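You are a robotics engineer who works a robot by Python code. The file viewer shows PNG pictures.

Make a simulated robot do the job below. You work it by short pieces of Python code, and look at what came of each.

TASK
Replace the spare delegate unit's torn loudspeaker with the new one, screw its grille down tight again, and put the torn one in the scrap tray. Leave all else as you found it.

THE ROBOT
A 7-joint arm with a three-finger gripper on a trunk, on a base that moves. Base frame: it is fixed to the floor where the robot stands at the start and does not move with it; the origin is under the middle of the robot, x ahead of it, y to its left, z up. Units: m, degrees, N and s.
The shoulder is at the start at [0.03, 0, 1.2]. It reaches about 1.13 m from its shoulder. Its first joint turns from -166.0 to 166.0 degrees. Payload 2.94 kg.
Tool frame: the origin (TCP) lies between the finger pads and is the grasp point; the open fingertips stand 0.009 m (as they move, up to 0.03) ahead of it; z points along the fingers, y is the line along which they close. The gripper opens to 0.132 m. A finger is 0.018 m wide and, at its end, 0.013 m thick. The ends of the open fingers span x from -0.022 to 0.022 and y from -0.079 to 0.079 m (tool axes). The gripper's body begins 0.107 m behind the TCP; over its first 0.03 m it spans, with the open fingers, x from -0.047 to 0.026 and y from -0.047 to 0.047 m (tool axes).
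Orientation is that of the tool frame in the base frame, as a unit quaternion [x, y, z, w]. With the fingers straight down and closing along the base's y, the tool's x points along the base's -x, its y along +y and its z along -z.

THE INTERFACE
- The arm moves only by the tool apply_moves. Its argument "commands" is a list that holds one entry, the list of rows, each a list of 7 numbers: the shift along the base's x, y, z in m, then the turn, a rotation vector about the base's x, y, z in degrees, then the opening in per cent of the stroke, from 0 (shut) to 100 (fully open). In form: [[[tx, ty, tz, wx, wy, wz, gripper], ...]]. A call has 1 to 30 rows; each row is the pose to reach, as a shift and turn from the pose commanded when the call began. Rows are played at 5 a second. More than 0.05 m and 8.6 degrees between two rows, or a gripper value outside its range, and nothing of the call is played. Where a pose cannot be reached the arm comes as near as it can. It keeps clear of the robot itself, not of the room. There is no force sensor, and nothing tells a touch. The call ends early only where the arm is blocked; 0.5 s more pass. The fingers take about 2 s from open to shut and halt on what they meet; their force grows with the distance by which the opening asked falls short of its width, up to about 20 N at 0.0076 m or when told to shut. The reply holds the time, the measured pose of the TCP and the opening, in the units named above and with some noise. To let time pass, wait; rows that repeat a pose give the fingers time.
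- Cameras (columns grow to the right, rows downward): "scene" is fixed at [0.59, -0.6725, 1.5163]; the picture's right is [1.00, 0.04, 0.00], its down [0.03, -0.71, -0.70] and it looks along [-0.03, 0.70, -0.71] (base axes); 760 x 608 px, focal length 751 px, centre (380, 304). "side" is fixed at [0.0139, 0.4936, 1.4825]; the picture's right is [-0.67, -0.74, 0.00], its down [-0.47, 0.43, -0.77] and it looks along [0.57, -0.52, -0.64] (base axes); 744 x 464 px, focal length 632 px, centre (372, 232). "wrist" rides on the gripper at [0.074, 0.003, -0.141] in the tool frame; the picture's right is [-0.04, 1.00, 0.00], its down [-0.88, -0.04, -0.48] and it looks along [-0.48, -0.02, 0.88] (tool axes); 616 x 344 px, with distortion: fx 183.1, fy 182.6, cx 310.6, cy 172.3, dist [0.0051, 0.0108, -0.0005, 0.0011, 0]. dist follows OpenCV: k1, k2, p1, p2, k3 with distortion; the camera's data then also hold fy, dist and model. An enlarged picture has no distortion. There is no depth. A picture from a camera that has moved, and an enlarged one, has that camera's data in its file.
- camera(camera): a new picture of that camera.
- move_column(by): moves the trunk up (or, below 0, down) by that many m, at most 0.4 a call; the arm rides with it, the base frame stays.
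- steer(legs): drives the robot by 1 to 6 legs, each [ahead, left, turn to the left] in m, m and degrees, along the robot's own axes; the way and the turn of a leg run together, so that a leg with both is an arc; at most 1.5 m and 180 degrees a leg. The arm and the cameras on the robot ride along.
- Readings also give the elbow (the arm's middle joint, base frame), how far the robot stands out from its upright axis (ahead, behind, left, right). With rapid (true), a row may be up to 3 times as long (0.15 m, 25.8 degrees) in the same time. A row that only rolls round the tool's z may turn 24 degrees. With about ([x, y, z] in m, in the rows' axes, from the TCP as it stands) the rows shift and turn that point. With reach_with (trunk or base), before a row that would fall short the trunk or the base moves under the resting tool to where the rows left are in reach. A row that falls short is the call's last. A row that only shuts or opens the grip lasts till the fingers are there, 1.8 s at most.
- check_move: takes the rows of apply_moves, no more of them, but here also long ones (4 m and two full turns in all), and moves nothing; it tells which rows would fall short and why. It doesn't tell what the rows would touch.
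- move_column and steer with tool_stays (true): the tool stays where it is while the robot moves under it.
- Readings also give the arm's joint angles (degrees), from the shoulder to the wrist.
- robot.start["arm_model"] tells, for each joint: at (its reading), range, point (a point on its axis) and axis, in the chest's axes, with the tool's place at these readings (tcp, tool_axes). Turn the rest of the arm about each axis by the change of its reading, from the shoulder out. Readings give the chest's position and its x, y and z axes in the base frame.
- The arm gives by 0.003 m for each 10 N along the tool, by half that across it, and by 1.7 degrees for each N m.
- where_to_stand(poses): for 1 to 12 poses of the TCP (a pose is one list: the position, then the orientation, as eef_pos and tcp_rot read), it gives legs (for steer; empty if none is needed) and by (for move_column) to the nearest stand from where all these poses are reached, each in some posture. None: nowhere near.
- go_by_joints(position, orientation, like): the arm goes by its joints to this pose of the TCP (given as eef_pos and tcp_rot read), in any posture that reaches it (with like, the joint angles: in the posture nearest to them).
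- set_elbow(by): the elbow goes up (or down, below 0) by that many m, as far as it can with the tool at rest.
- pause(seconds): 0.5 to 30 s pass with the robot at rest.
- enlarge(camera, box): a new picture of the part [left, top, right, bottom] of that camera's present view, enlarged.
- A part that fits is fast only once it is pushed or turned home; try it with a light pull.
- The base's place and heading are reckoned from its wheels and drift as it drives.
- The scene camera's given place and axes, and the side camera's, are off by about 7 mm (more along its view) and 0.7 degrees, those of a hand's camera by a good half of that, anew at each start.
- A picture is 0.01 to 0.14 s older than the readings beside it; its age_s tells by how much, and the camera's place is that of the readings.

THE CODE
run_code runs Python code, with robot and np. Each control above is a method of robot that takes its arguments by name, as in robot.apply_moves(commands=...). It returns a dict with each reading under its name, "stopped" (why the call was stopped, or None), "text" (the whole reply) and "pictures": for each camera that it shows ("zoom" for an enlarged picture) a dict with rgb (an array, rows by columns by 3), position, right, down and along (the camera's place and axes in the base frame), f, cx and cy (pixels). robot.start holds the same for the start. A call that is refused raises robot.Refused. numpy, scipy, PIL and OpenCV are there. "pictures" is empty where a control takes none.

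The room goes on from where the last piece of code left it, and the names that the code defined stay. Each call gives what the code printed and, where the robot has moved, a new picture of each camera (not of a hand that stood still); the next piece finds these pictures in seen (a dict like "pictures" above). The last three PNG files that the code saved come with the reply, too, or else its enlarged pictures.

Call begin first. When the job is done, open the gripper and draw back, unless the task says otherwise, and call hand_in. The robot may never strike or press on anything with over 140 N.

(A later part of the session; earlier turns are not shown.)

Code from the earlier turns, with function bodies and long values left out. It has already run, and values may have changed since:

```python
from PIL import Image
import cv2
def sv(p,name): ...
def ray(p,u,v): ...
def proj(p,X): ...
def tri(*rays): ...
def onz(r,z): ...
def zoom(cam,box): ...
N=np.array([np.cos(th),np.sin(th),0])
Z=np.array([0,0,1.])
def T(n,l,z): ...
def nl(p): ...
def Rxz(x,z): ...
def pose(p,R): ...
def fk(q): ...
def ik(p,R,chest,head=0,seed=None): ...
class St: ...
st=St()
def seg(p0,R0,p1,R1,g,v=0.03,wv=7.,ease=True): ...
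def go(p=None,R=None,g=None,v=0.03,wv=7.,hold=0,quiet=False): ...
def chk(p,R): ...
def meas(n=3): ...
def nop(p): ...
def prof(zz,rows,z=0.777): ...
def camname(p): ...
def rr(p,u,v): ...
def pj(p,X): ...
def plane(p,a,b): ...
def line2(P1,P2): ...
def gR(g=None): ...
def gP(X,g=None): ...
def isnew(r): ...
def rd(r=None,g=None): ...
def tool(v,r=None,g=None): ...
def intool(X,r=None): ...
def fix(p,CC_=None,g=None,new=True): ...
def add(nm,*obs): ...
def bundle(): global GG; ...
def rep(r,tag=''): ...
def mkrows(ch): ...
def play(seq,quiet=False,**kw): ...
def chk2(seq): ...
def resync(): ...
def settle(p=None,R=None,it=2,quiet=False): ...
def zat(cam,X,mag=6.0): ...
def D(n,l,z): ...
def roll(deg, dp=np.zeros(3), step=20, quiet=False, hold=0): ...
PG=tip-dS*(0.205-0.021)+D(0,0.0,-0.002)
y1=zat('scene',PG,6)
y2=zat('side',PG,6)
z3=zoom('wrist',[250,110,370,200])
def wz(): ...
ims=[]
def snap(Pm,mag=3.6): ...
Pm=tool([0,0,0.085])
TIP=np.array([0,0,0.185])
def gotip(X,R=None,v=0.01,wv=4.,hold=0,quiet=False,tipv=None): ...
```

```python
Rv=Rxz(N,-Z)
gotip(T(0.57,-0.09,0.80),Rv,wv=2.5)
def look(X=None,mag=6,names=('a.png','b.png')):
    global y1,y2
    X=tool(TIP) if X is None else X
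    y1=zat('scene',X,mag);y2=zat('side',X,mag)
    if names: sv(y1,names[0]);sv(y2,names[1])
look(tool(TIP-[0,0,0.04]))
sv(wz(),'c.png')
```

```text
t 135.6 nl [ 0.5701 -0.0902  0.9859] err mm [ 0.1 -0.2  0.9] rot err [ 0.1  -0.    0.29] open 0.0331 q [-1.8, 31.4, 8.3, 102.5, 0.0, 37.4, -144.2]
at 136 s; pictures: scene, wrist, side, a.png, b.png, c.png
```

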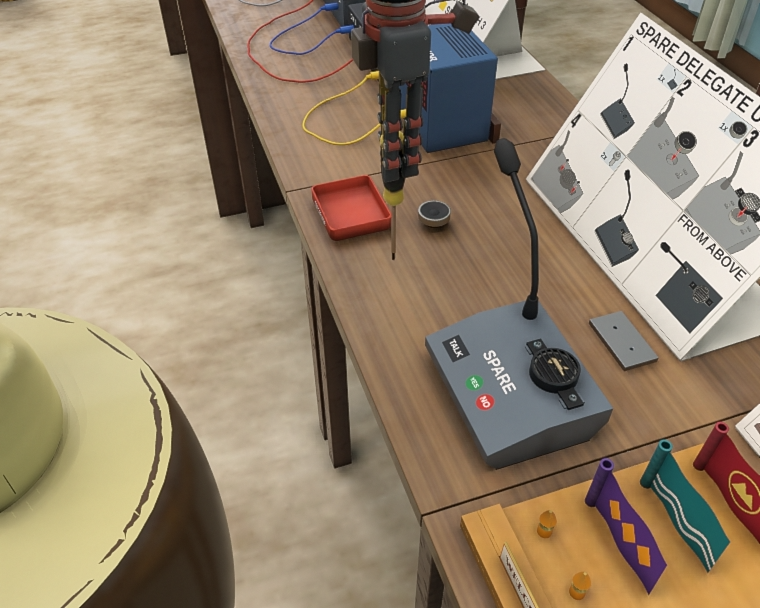

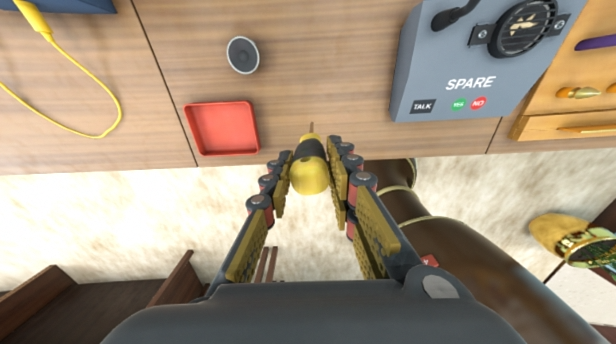

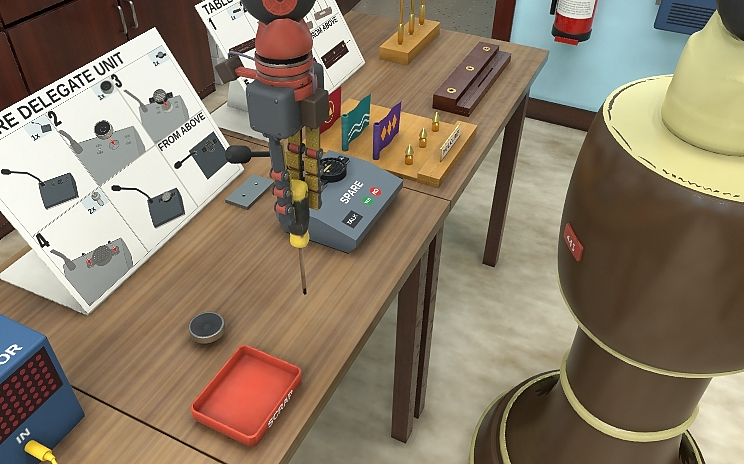

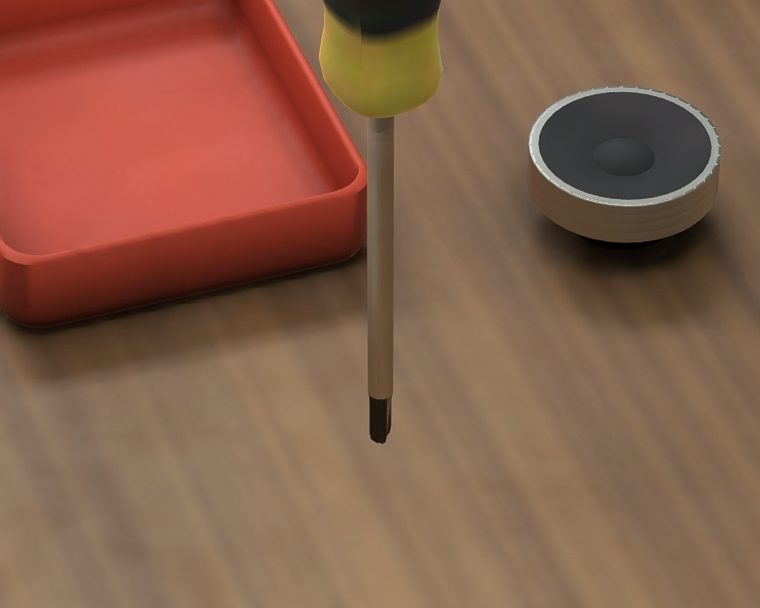

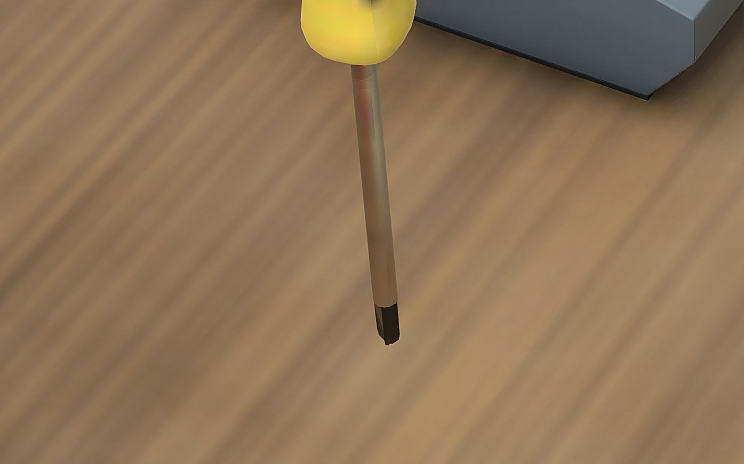

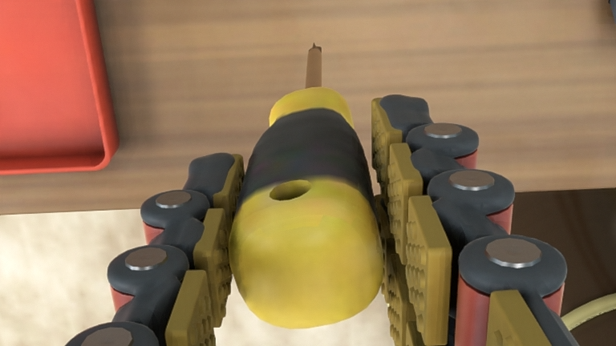

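```python
def crop(p,X,h=40,sc=4):
    u,v=pj(p,X);u=int(round(u));v=int(round(v))
    im=np.pad(p['rgb'],((h,h),(h,h),(0,0)))[v:v+2*h,u:u+2*h]
    return cv2.resize(im,None,fx=sc,fy=sc,interpolation=cv2.INTER_CUBIC)
def bright(im,gam=0.6): return (255*(im/255.)**gam).astype(np.uint8)
from scipy import ndimage as ndi
def bit(p,X,thr=62):
    u,v=pj(p,X);g=cv2.GaussianBlur(p['rgb'].astype(np.float32),(0,0),0.7)[...,0]
    m=g<thr+15
    lab,n=ndi.label(m);best=None
    for i in range(1,n+1):
        ys,xs=np.nonzero(lab==i)
        if len(ys)<100 or len(ys)>3000: continue
        dd=np.hypot(xs.mean()-u,ys.mean()-v+15)
        if best is None or dd<best[0]: best=(dd,xs,ys)
    _,xs,ys=best
    lo=ys>=ys.max()-2
    return (xs[lo].mean()+0.5,ys.max()+1.0),(xs.mean()+0.5,ys.mean()+0.5)
rowsA=[];rowsB=[];OBS=[]
for k in range(7):
    look(names=None)
    a,ac=bit(y1,tool(TIP));b,bc=bit(y2,tool(TIP))
    P_,e=tri(rr(y1,*a),rr(y2,*b));Q_,e2=tri(rr(y1,*ac),rr(y2,*bc))
    print(k,nl(P_),intool(P_),e,'mid',intool(Q_))
    OBS.append((y1,a,y2,b,st.r))
    rowsA.append(bright(crop(y1,P_+[0,0,0.005],30,3)));rowsB.append(bright(crop(y2,P_+[0,0,0.005],30,3)))
    if k<6: roll(45,step=15,quiet=True,hold=1)
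Image.fromarray(np.vstack([np.hstack(rowsA),np.hstack(rowsB)])).save('a.png')
rep(st.r)
```

```text
0 [ 0.5696 -0.092   0.8   ] [-0.0005  0.0022  0.1859] [0.0002 0.0002] mid [-0.0008  0.0024  0.1784]
1 [ 0.5676 -0.0913  0.8006] [-0.0012  0.0024  0.1843] [0.0001 0.0001] mid [-0.0014  0.0024  0.1766]
2 [ 0.5671 -0.0888  0.801 ] [-0.0011  0.0034  0.1843] [0.0001 0.0001] mid [-0.001   0.0036  0.1768]
3 [ 0.5679 -0.0874  0.8009] [-0.0006  0.0037  0.1844] [0.0001 0.0001] mid [-0.0005  0.0038  0.1766]
4 [ 0.5701 -0.0858  0.8017] [0.0005 0.0035 0.1844] [0.0001 0.0001] mid [0.0007 0.0032 0.1769]
5 [ 0.5721 -0.0878  0.8007] [0.0011 0.002  0.1843] [0.0002 0.0002] mid [0.0012 0.0019 0.1766]
6 [ 0.5721 -0.0897  0.801 ] [-0.0009  0.001   0.1844] [0.0001 0.0001] mid [-0.001   0.0008  0.1769]
 t 142.2 nl [ 0.5714 -0.0885  0.9854] err mm [1.4 1.5 0.4] rot err [-0.07  0.12  0.27] open 0.0331 q [-1.9, 29.0, 13.0, 99.4, -0.1, 38.4, 125.9]
at 142 s; pictures: scene, wrist, side, a.png
```

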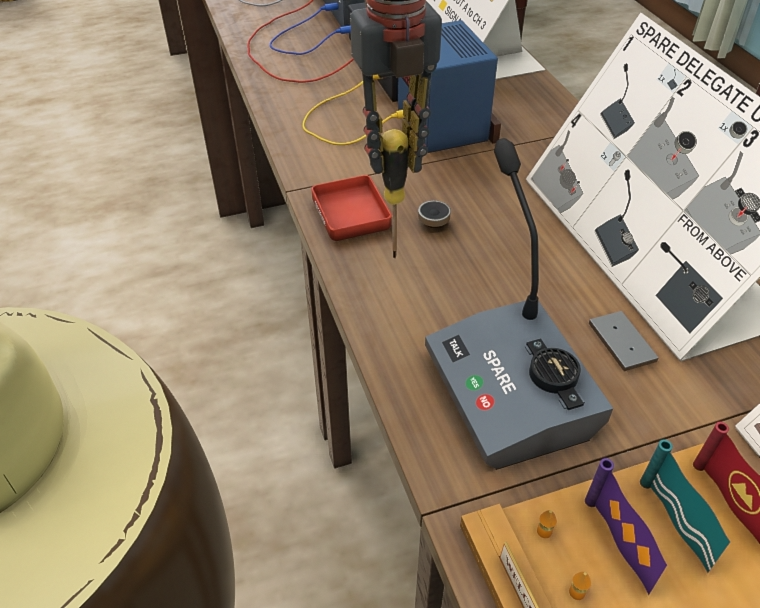

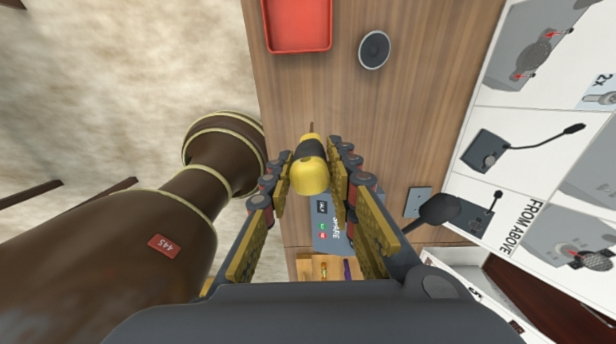

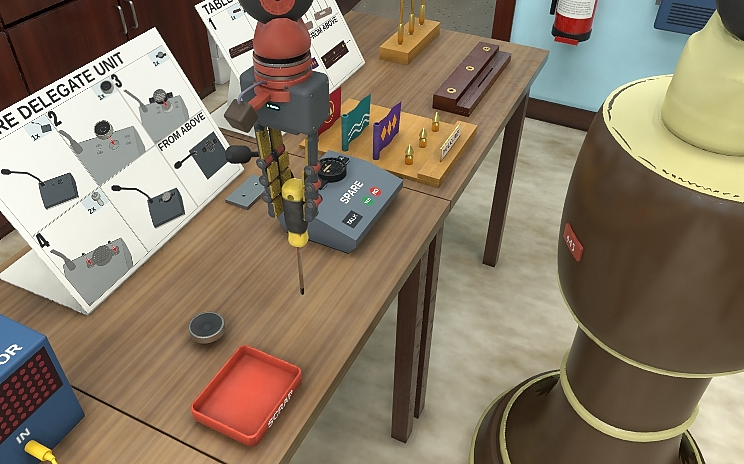

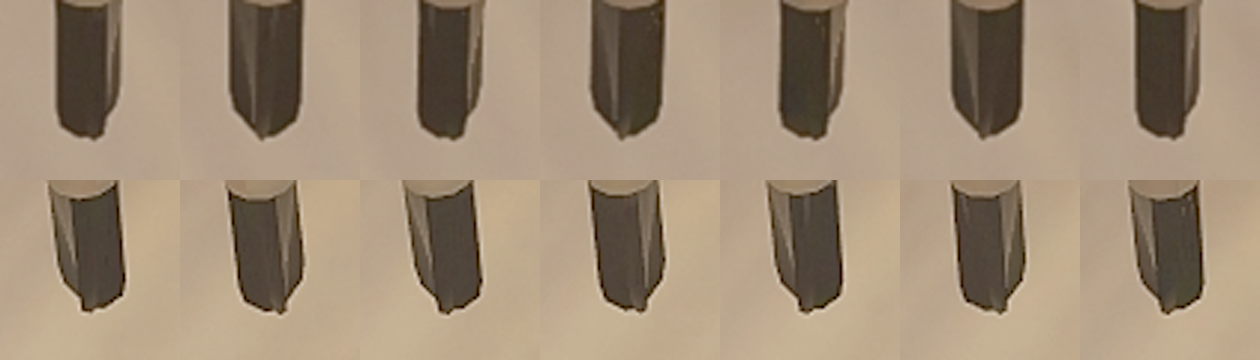

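```python
TIP=np.array([-0.0002,0.0026,0.184]); FIN=12.4
def Rpsi(psi): return Rxz([np.cos(np.radians(psi)),np.sin(np.radians(psi)),0],-Z)
st.psi=21.1-270
def tipc(): return st.p+st.R.apply(TIP)
def mv(X=None,psi=None,v=0.01,wv=8.,hold=0,quiet=False,ease=True):
    X0=tipc();X=X0 if X is None else np.array(X,float);psi=st.psi if psi is None else psi
    n=max(np.linalg.norm(X-X0)/v,abs(psi-st.psi)/wv)
    if ease and n>2:
        n=int(np.ceil(n))+2;wt=np.ones(n);wt[0]=wt[-1]=0.3;wt[1]=wt[-2]=0.7;s=np.cumsum(wt)/wt.sum()
    else:
        n=max(1,int(np.ceil(n)));s=np.arange(1,n+1)/n
    seq=[]
    for k in list(s)+[1.]*hold:
        R=Rpsi(st.psi+(psi-st.psi)*k);seq.append((X0+(X-X0)*k-R.apply(TIP),R,st.g))
    r=play(seq,quiet=True);st.psi=psi
    if not quiet: trep()
    return r
def trep(tag=''):
    m=tool(TIP);print(tag,'t',st.r['t'],'psi',round(st.psi,1),'tip',nl(m),'err mm',(nl(m-tipc())*1000).round(1),'roterr',np.degrees(nl((rd()[1]*st.R.inv()).as_rotvec())).round(1),'open',st.r['opening'],'j7',st.r['joint angles'][6])
SR=T(0.6776,-0.4034,0.8249);SL=T(0.6769,-0.3176,0.8252)
mv(T(0.57,-0.09,0.875),v=0.02)
mv(T(0.57,-0.40,0.875),v=0.03)
mv(SR+D(0,0,0.05),v=0.02)
look(SR,names=None)
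Image.fromarray(np.vstack([np.hstack([bright(crop(y1,SR,35,8),.8),bright(crop(y2,SR,35,8),.8)])])).save('a.png')
look(SL,names=None)
Image.fromarray(np.vstack([np.hstack([bright(crop(y1,SL,35,8),.8),bright(crop(y2,SL,35,8),.8)])])).save('b.png')
z3=zat('wrist',SR,6);sv(z3,'c.png')
```

```text
t 143.8 psi -248.9 tip [ 0.5676 -0.0912  0.875 ] err mm [-2.4 -1.2  0. ] roterr [-0.2  0.1 -0. ] open 0.0331 j7 126.5
 t 147.4 psi -248.9 tip [ 0.5698 -0.4004  0.8751] err mm [-0.2 -0.4  0.1] roterr [-0.2  0.1 -0. ] open 0.0331 j7 94.4
 t 149.3 psi -248.9 tip [ 0.6774 -0.4039  0.8753] err mm [-0.2 -0.5  0.4] roterr [-0.1  0.2 -0. ] open 0.0331 j7 93.3
at 149 s; pictures: scene, wrist, side, a.png, b.png, c.png
```

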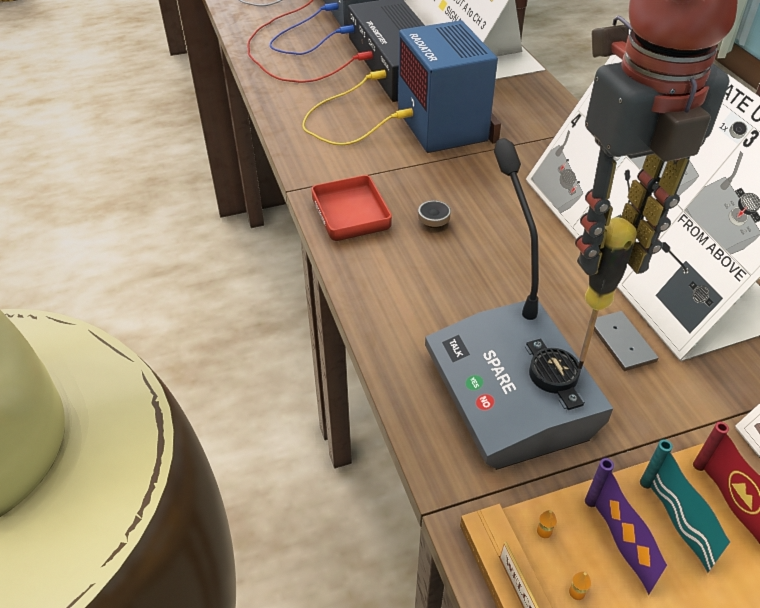

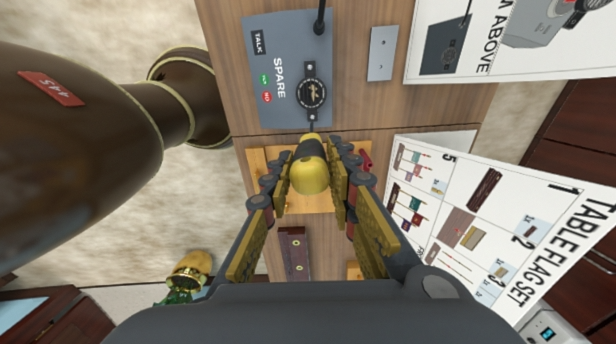

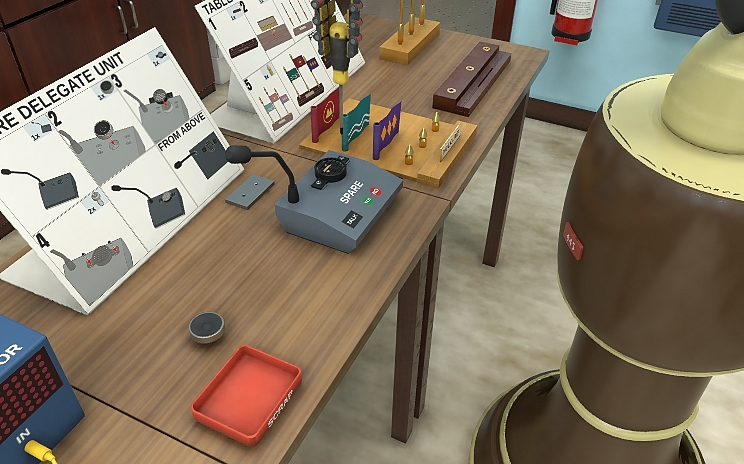

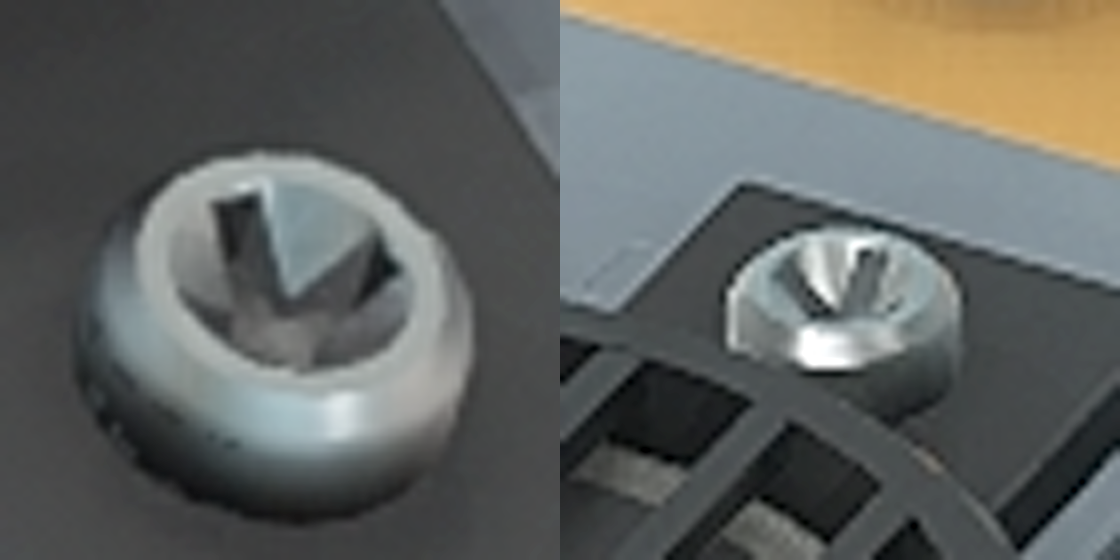

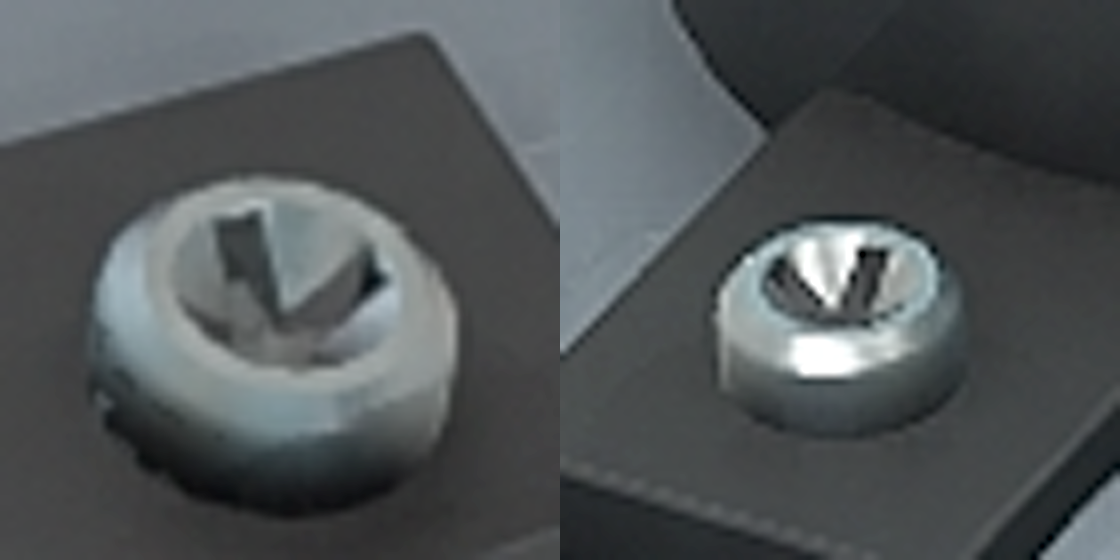

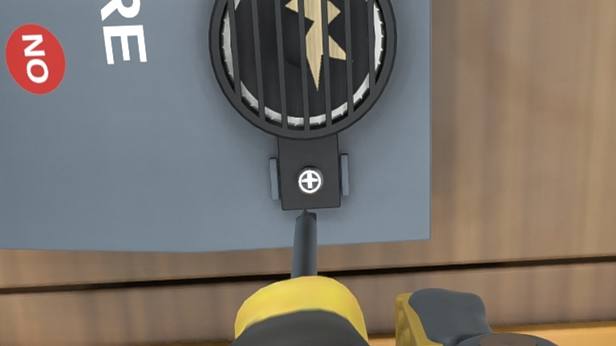

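```python
CR={}
def crop2(p,X,h,sc,key):
    u,v=pj(p,X);u=int(round(u));v=int(round(v));CR[key]=(p,u-h,v-h,sc)
    return bright(crop(p,X,h,sc),0.75)
def pick(key,x,y):
    p,u0,v0,sc=CR[key];return rr(p,u0+x/sc,v0+y/sc)
def view(X,h=50,sc=4,name='a.png',wrist=True,marks=()):
    look(X,names=None);ims=[crop2(y1,X,h,sc,'a'),crop2(y2,X,h,sc,'b')]
    if wrist: ims.append(crop2(zat('wrist',X,6),X,h,sc,'c'))
    for key,im in zip('abc',ims):
        p,u0,v0,s=CR[key]
        for M,col in marks:
            u,v=pj(p,M);cv2.drawMarker(im,(int((u-u0)*s),int((v-v0)*s)),col,cv2.MARKER_CROSS,9,1)
    CR['w']=2*h*sc
    out=np.hstack(ims)
    if name: Image.fromarray(out).save(name)
    return out
def tri3(a,b,c=None):
    w=CR['w'];rs=[pick('a',*a),pick('b',b[0]-w,b[1])]
    if c is not None: rs.append(pick('c',c[0]-2*w,c[1]))
    return tri(*rs)
for nm,S_,a,b in (('R',SR,(289,265),(845,280)),('L',SL,(283,275),(848,275))):
    view(S_,35,8,None,False);X_,e=tri3(a,b);print(nm,nl(X_),e)
    if nm=='R': SR1=X_
    else: SL1=X_
SR,SL=SR1,SL1
mv(SR+D(0,0,0.02),psi=-261.4)
mv(SR+D(0,0,0.005),v=0.004,hold=1)
view(SR+D(0,0,0.004),marks=[(SR,(255,0,0)),(tool(TIP),(0,255,0))]);
```

```text
R [ 0.6776 -0.4034  0.8251] [0.0003 0.0003]
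L [ 0.6767 -0.3177  0.8255] [0.0002 0.0002]
 t 150.7 psi -261.4 tip [ 0.6775 -0.4032  0.8451] err mm [-0.1  0.2 -0. ] roterr [-0.1  0.1  0.2] open 0.0331 j7 105.4
 t 152.3 psi -261.4 tip [ 0.6773 -0.4023  0.8308] err mm [-0.3  1.1  0.7] roterr [-0.1  0.1  0.3] open 0.0331 j7 105.4
at 152 s; pictures: scene, wrist, side, a.png
```

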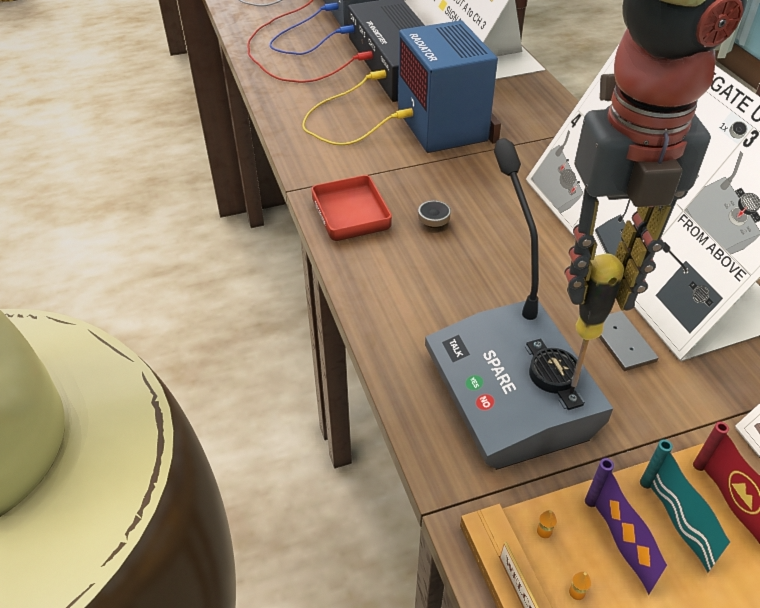

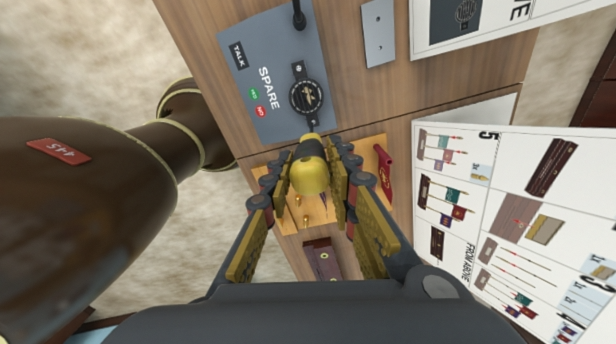

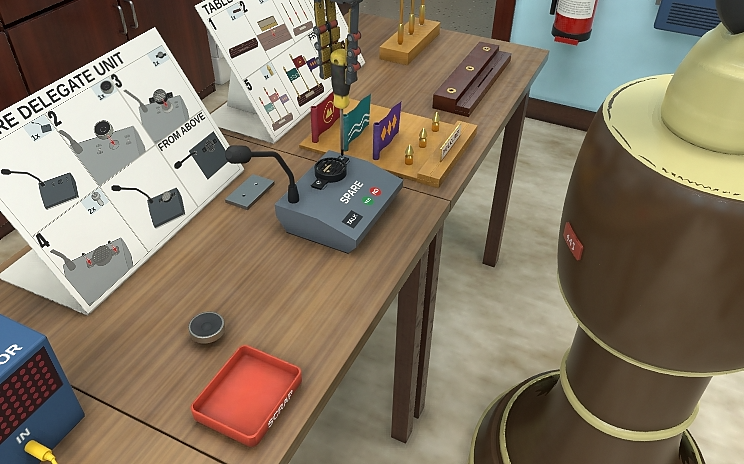

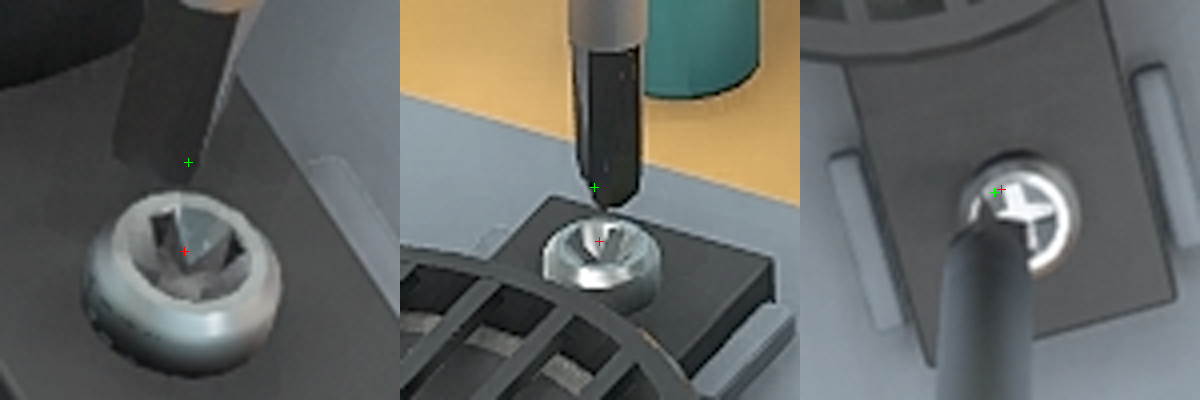

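```python
P_,e=tri3((157,177),(610,210));print(nl(P_),e,'vs reading',nl(P_-tool(TIP))*1000,'vs screw',nl(P_-SR)*1000)
# the wrist view: tip and screw centre
o,d1=pick('c',992-800,192);o,d2=pick('c',1022-800,213)
print('wrist: tip-screw',nl(onz((o,d1),P_[2])-onz((o,d2),SR[2]))*1000)
```

```text
[ 0.6759 -0.4019  0.8296] [0.0002 0.0002] vs reading [-1.4045  0.4005 -1.2227] vs screw [-1.6744  1.5313  4.4723]
wrist: tip-screw [-1.5266  3.0359  4.4723]
at 152 s; pictures: none, as the robot has not moved
```

```python
BIAS=D(-0.0014,0.0006,-0.0012)
mv(tipc()+D(0.0016,-0.0019,-0.002),hold=2)
view(SR+D(0,0,0.004),marks=[(SR,(255,0,0)),(tool(TIP)+BIAS,(0,255,0))]);
print(nl(tool(TIP)+BIAS-SR)*1000)
```

```text
t 153.2 psi -261.4 tip [ 0.6798 -0.4047  0.8284] err mm [0.6 0.6 0.3] roterr [0.1 0.1 0.3] open 0.0331 j7 105.2
[ 0.826  -0.7152  2.0945]
at 153 s; pictures: scene, wrist, side, a.png
```

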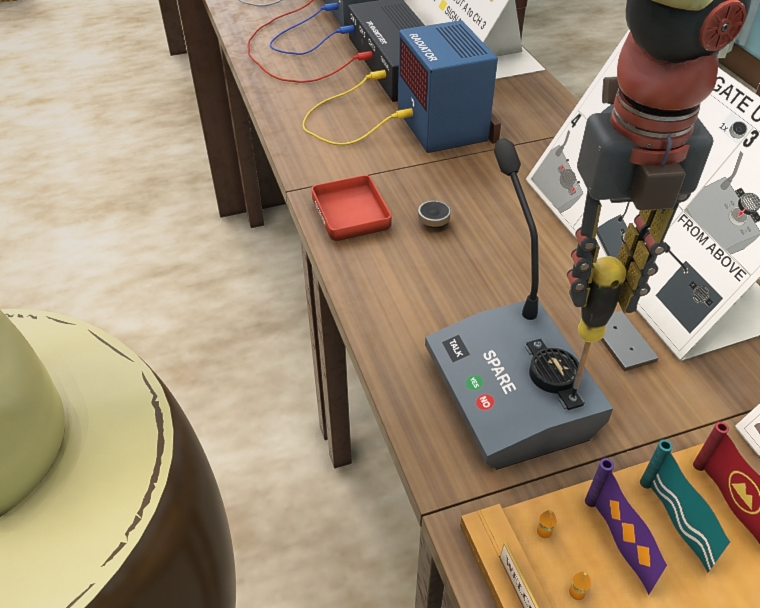

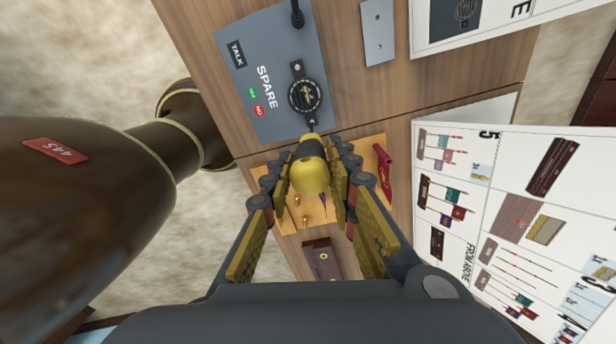

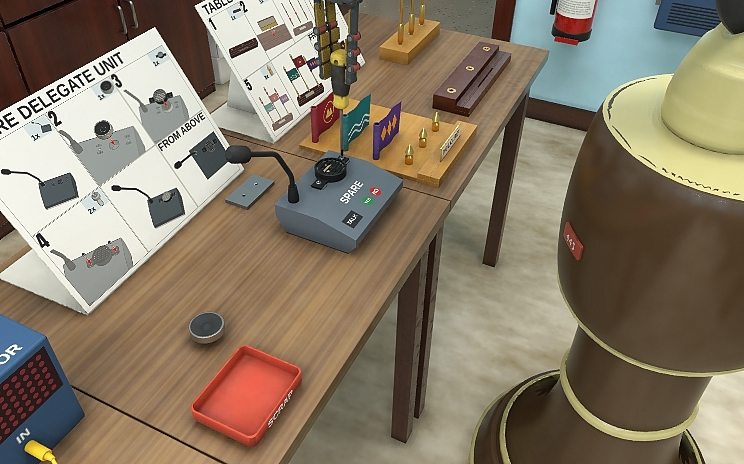

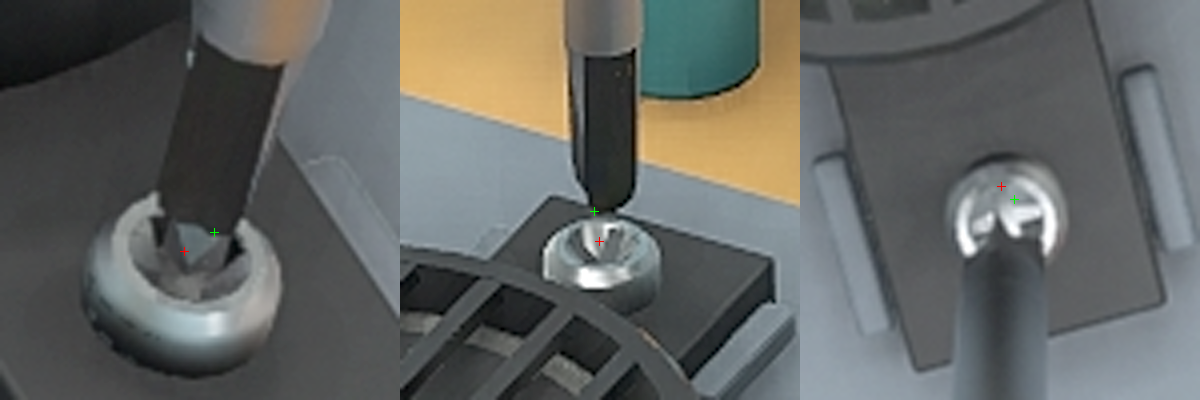

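```python
P_,e=tri3((197,230),(607,214));print(nl(P_),e,'vs reading',nl(P_-tool(TIP))*1000,'vs screw',nl(P_-SR)*1000)
for k in range(5):
    mv(tipc()+D(0,0,-0.0015),hold=1)
view(SR+D(0,0,0.004),marks=[(SR,(255,0,0)),(tool(TIP)+BIAS,(0,255,0))]);
print(nl(tool(TIP)+BIAS-SR)*1000)
```

```text
[ 0.6774 -0.404   0.8275] [0.0001 0.0001] vs reading [-2.4682  0.7324 -0.9024] vs screw [-0.2422 -0.5827  2.3921]
 t 153.7 psi -261.4 tip [ 0.6777 -0.4046  0.827 ] err mm [-1.5  0.7  0.4] roterr [-0.1  0.1  0.3] open 0.0331 j7 105.3
 t 154.2 psi -261.4 tip [ 0.6773 -0.4044  0.826 ] err mm [-1.9  0.9  0.9] roterr [-0.   0.3  0.3] open 0.0331 j7 105.3
 t 154.7 psi -261.4 tip [ 0.6785 -0.4052  0.8243] err mm [-0.7  0.1  0.7] roterr [0.  0.2 0.3] open 0.0331 j7 105.2
 t 155.2 psi -261.4 tip [ 0.6779 -0.4041  0.8238] err mm [-1.3  1.2  1.7] roterr [0.1 0.1 0.3] open 0.0331 j7 105.2
 t 155.8 psi -261.4 tip [ 0.6778 -0.4043  0.8233] err mm [-1.4  1.1  2.7] roterr [-0.   0.3  0.3] open 0.0331 j7 105.3
[-1.2251 -0.2487 -3.0108]
at 156 s; pictures: scene, wrist, side, a.png
```

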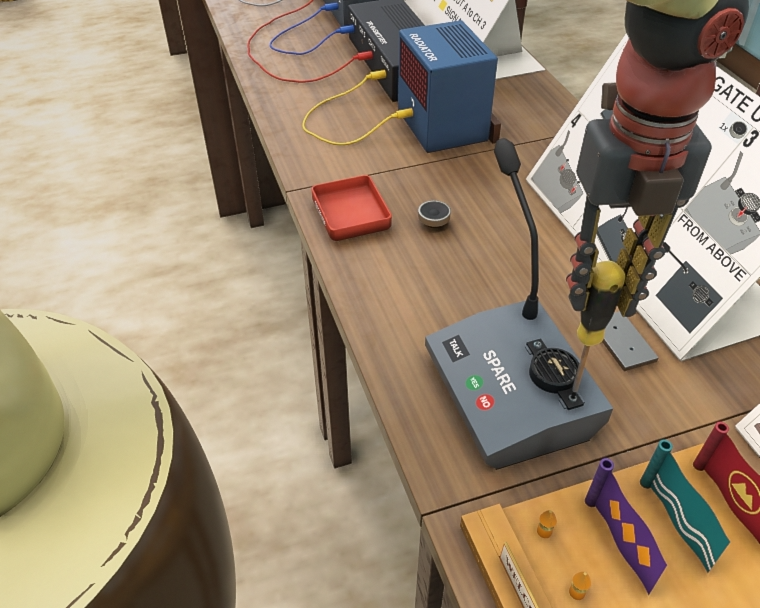

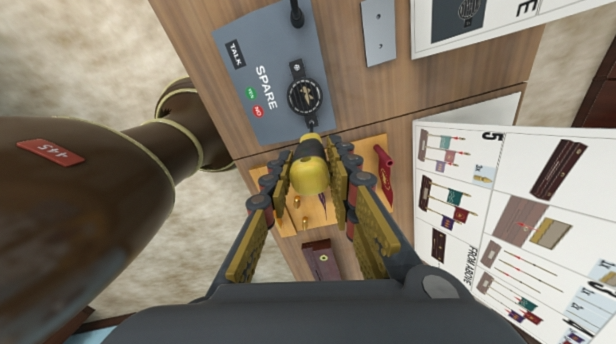

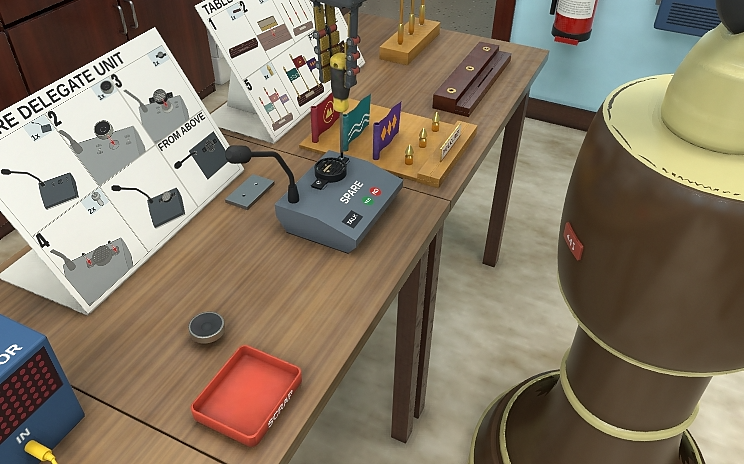

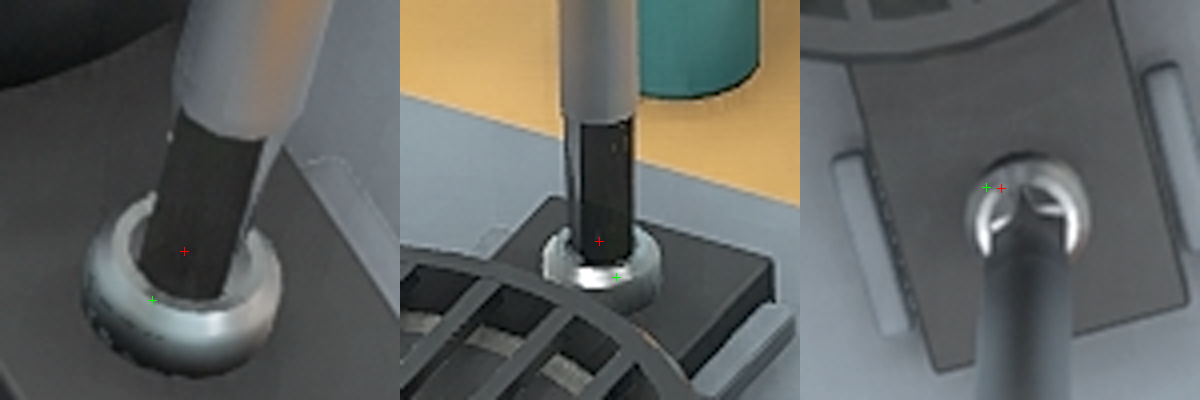

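```python
REF=zat('scene',T(0.677,-0.36,0.82),4)
mv(T(0.6785,-0.4048,tipc()[2]-0.0003),psi=st.psi+45,wv=5,hold=1)
view(SR+D(0,0,0.004),marks=[(SR,(255,0,0))]);
sv(wz(),'c.png')
```

```text
t 158.3 psi -216.4 tip [ 0.6786 -0.4056  0.8222] err mm [ 0.1 -0.8  1.9] roterr [-0.2 -0.2  0.2] open 0.0331 j7 60.2
at 158 s; pictures: scene, wrist, side, a.png, c.png
```

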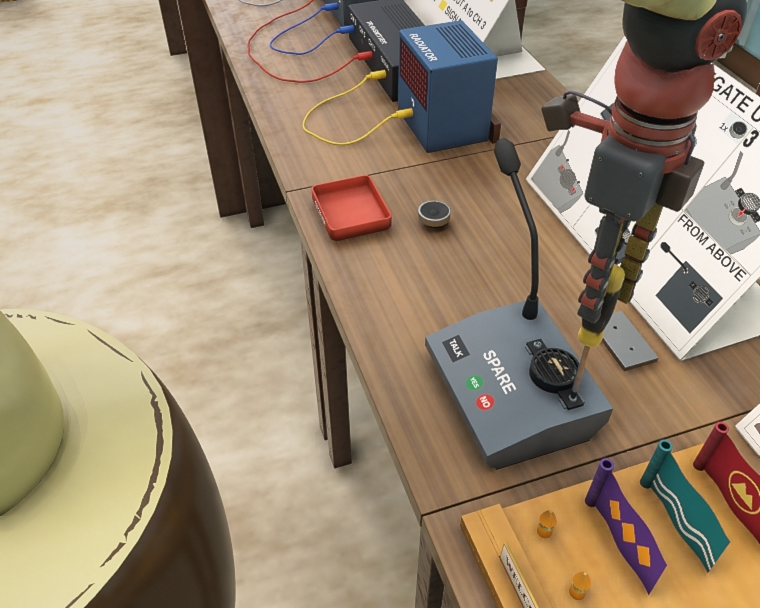

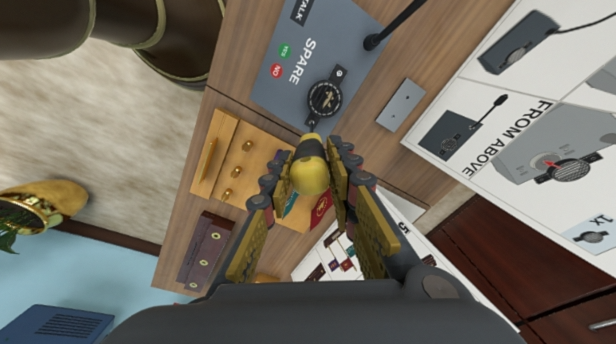

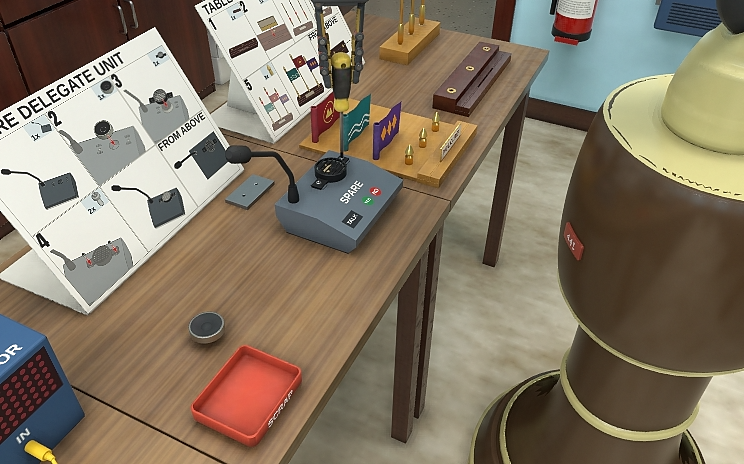

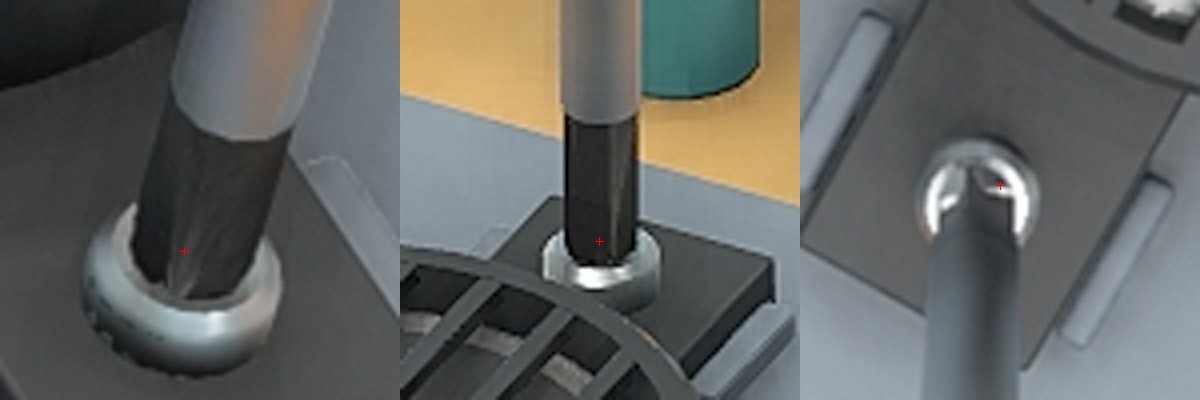

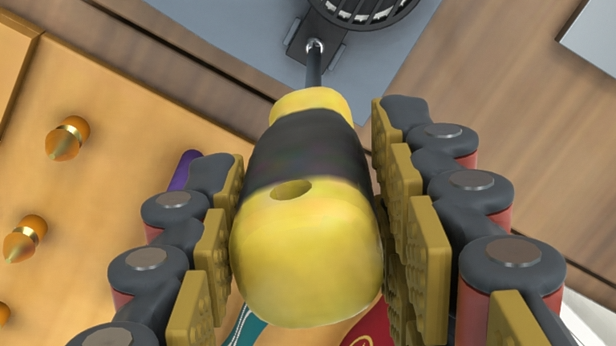

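```python
outs=[]
for k in range(3):
    mv(tipc()+D(0,0,0.0002),psi=st.psi+75,wv=7)
    outs.append(view(SR+D(0,0,0.004),marks=[(SR,(255,0,0))],name=None))
Image.fromarray(np.vstack(outs)).save('a.png')
sv(wz(),'c.png')
```

```text
t 161.4 psi -141.4 tip [ 0.6785 -0.4045  0.8221] err mm [0.  0.3 1.6] roterr [-0.   0.1  0.1] open 0.0331 j7 -14.9
 t 164.2 psi -66.4 tip [ 0.6785 -0.4056  0.8235] err mm [-0.  -0.8  2.8] roterr [-0.2  0.3 -0.2] open 0.0331 j7 -89.3
 t 167.2 psi 8.6 tip [ 0.6782 -0.4047  0.822 ] err mm [-0.3  0.1  1.1] roterr [-0.1  0.2  0.4] open 0.0331 j7 -164.7
at 167 s; pictures: scene, wrist, side, a.png, c.png
```

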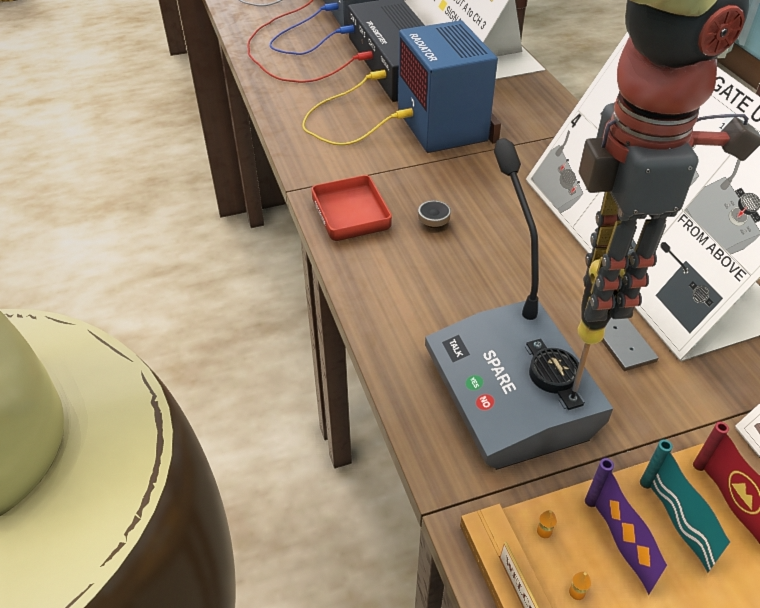

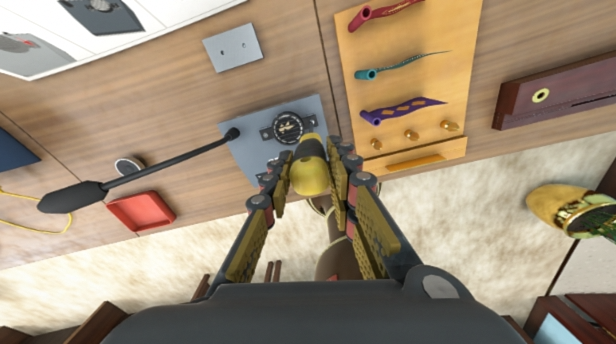

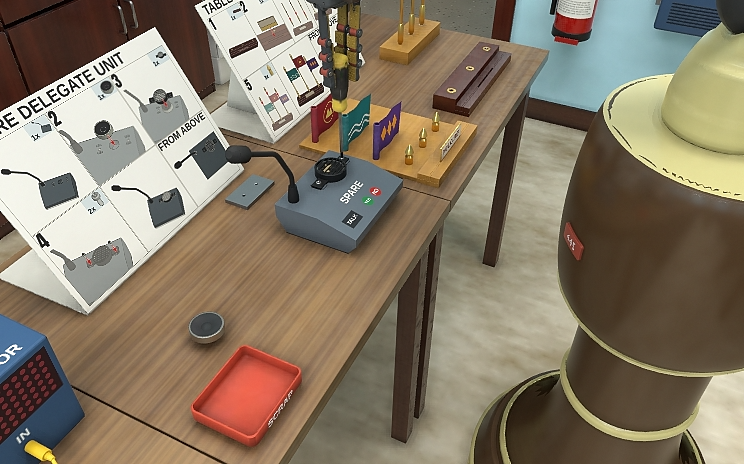

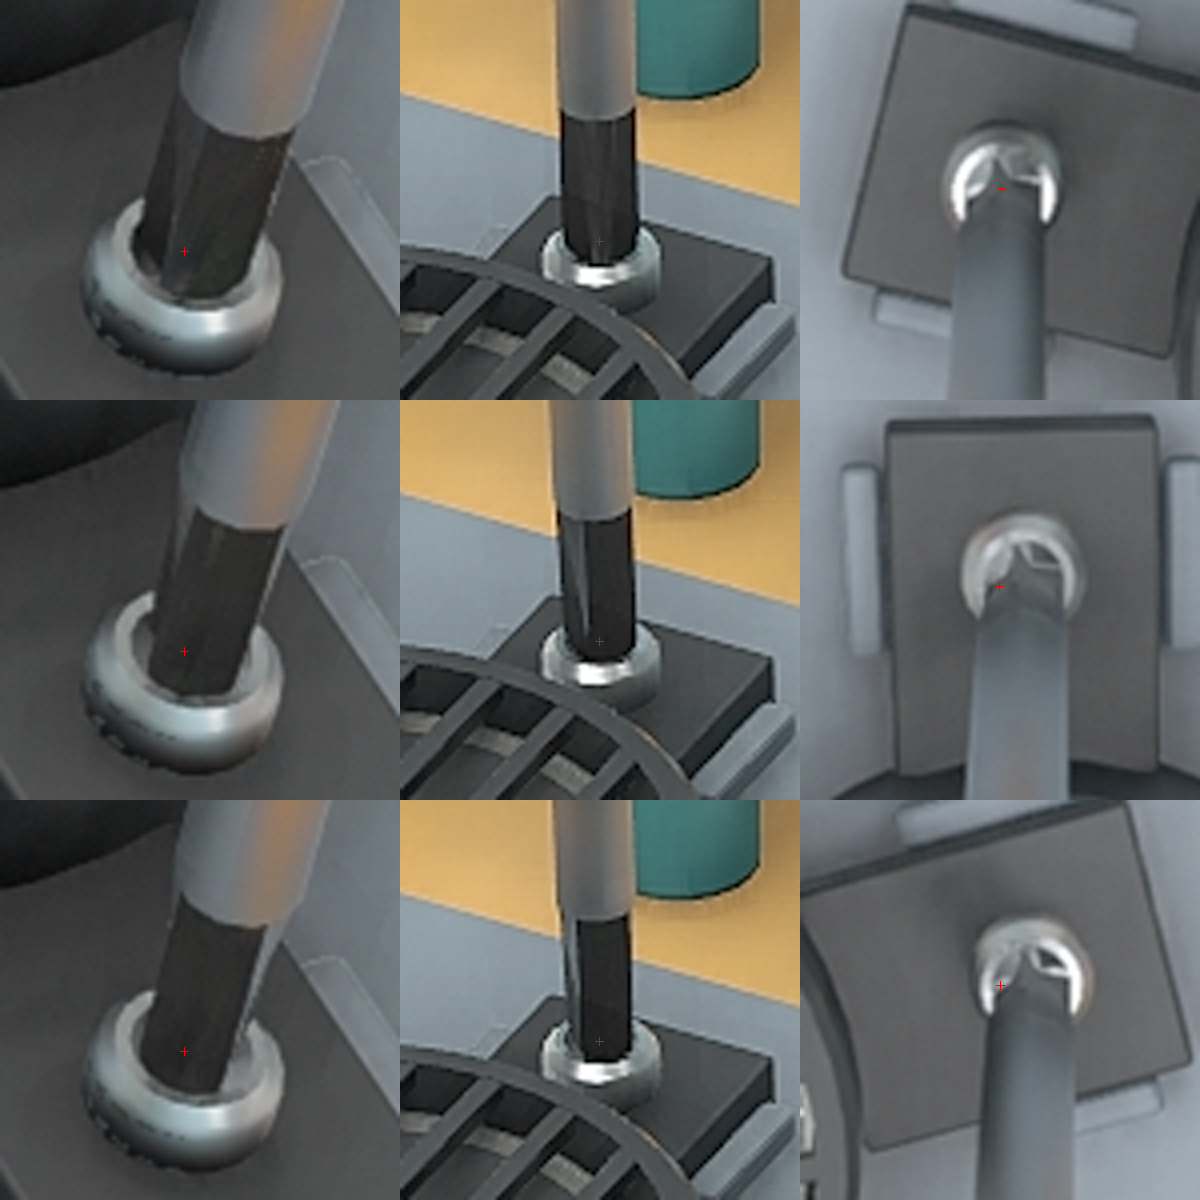

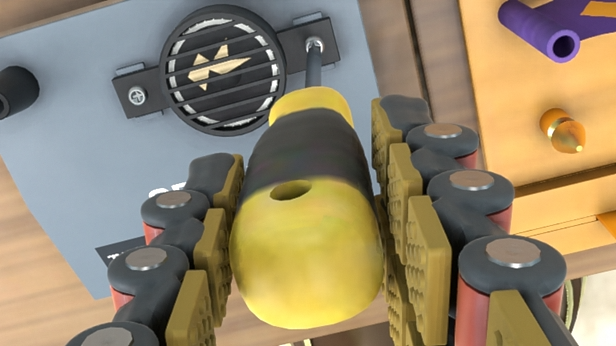

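```python
ZS=tipc()[2]
mv(tipc()+D(0,0,0.012),v=0.003)
mv(tipc()+D(0,0,0.012),psi=-261.4,wv=8.3)
view(SR,30,7,marks=[(SR,(255,0,0))]);
```

```text
t 168.8 psi 8.6 tip [ 0.6774 -0.4042  0.8327] err mm [-1.1  0.6 -0.2] roterr [0.2 0.1 0.3] open 0.0331 j7 -164.9
 t 176.5 psi -261.4 tip [ 0.6791 -0.4047  0.8454] err mm [0.6 0.1 0.5] roterr [-0.2  0.1  0.2] open 0.0331 j7 105.5
at 176 s; pictures: scene, wrist, side, a.png
```

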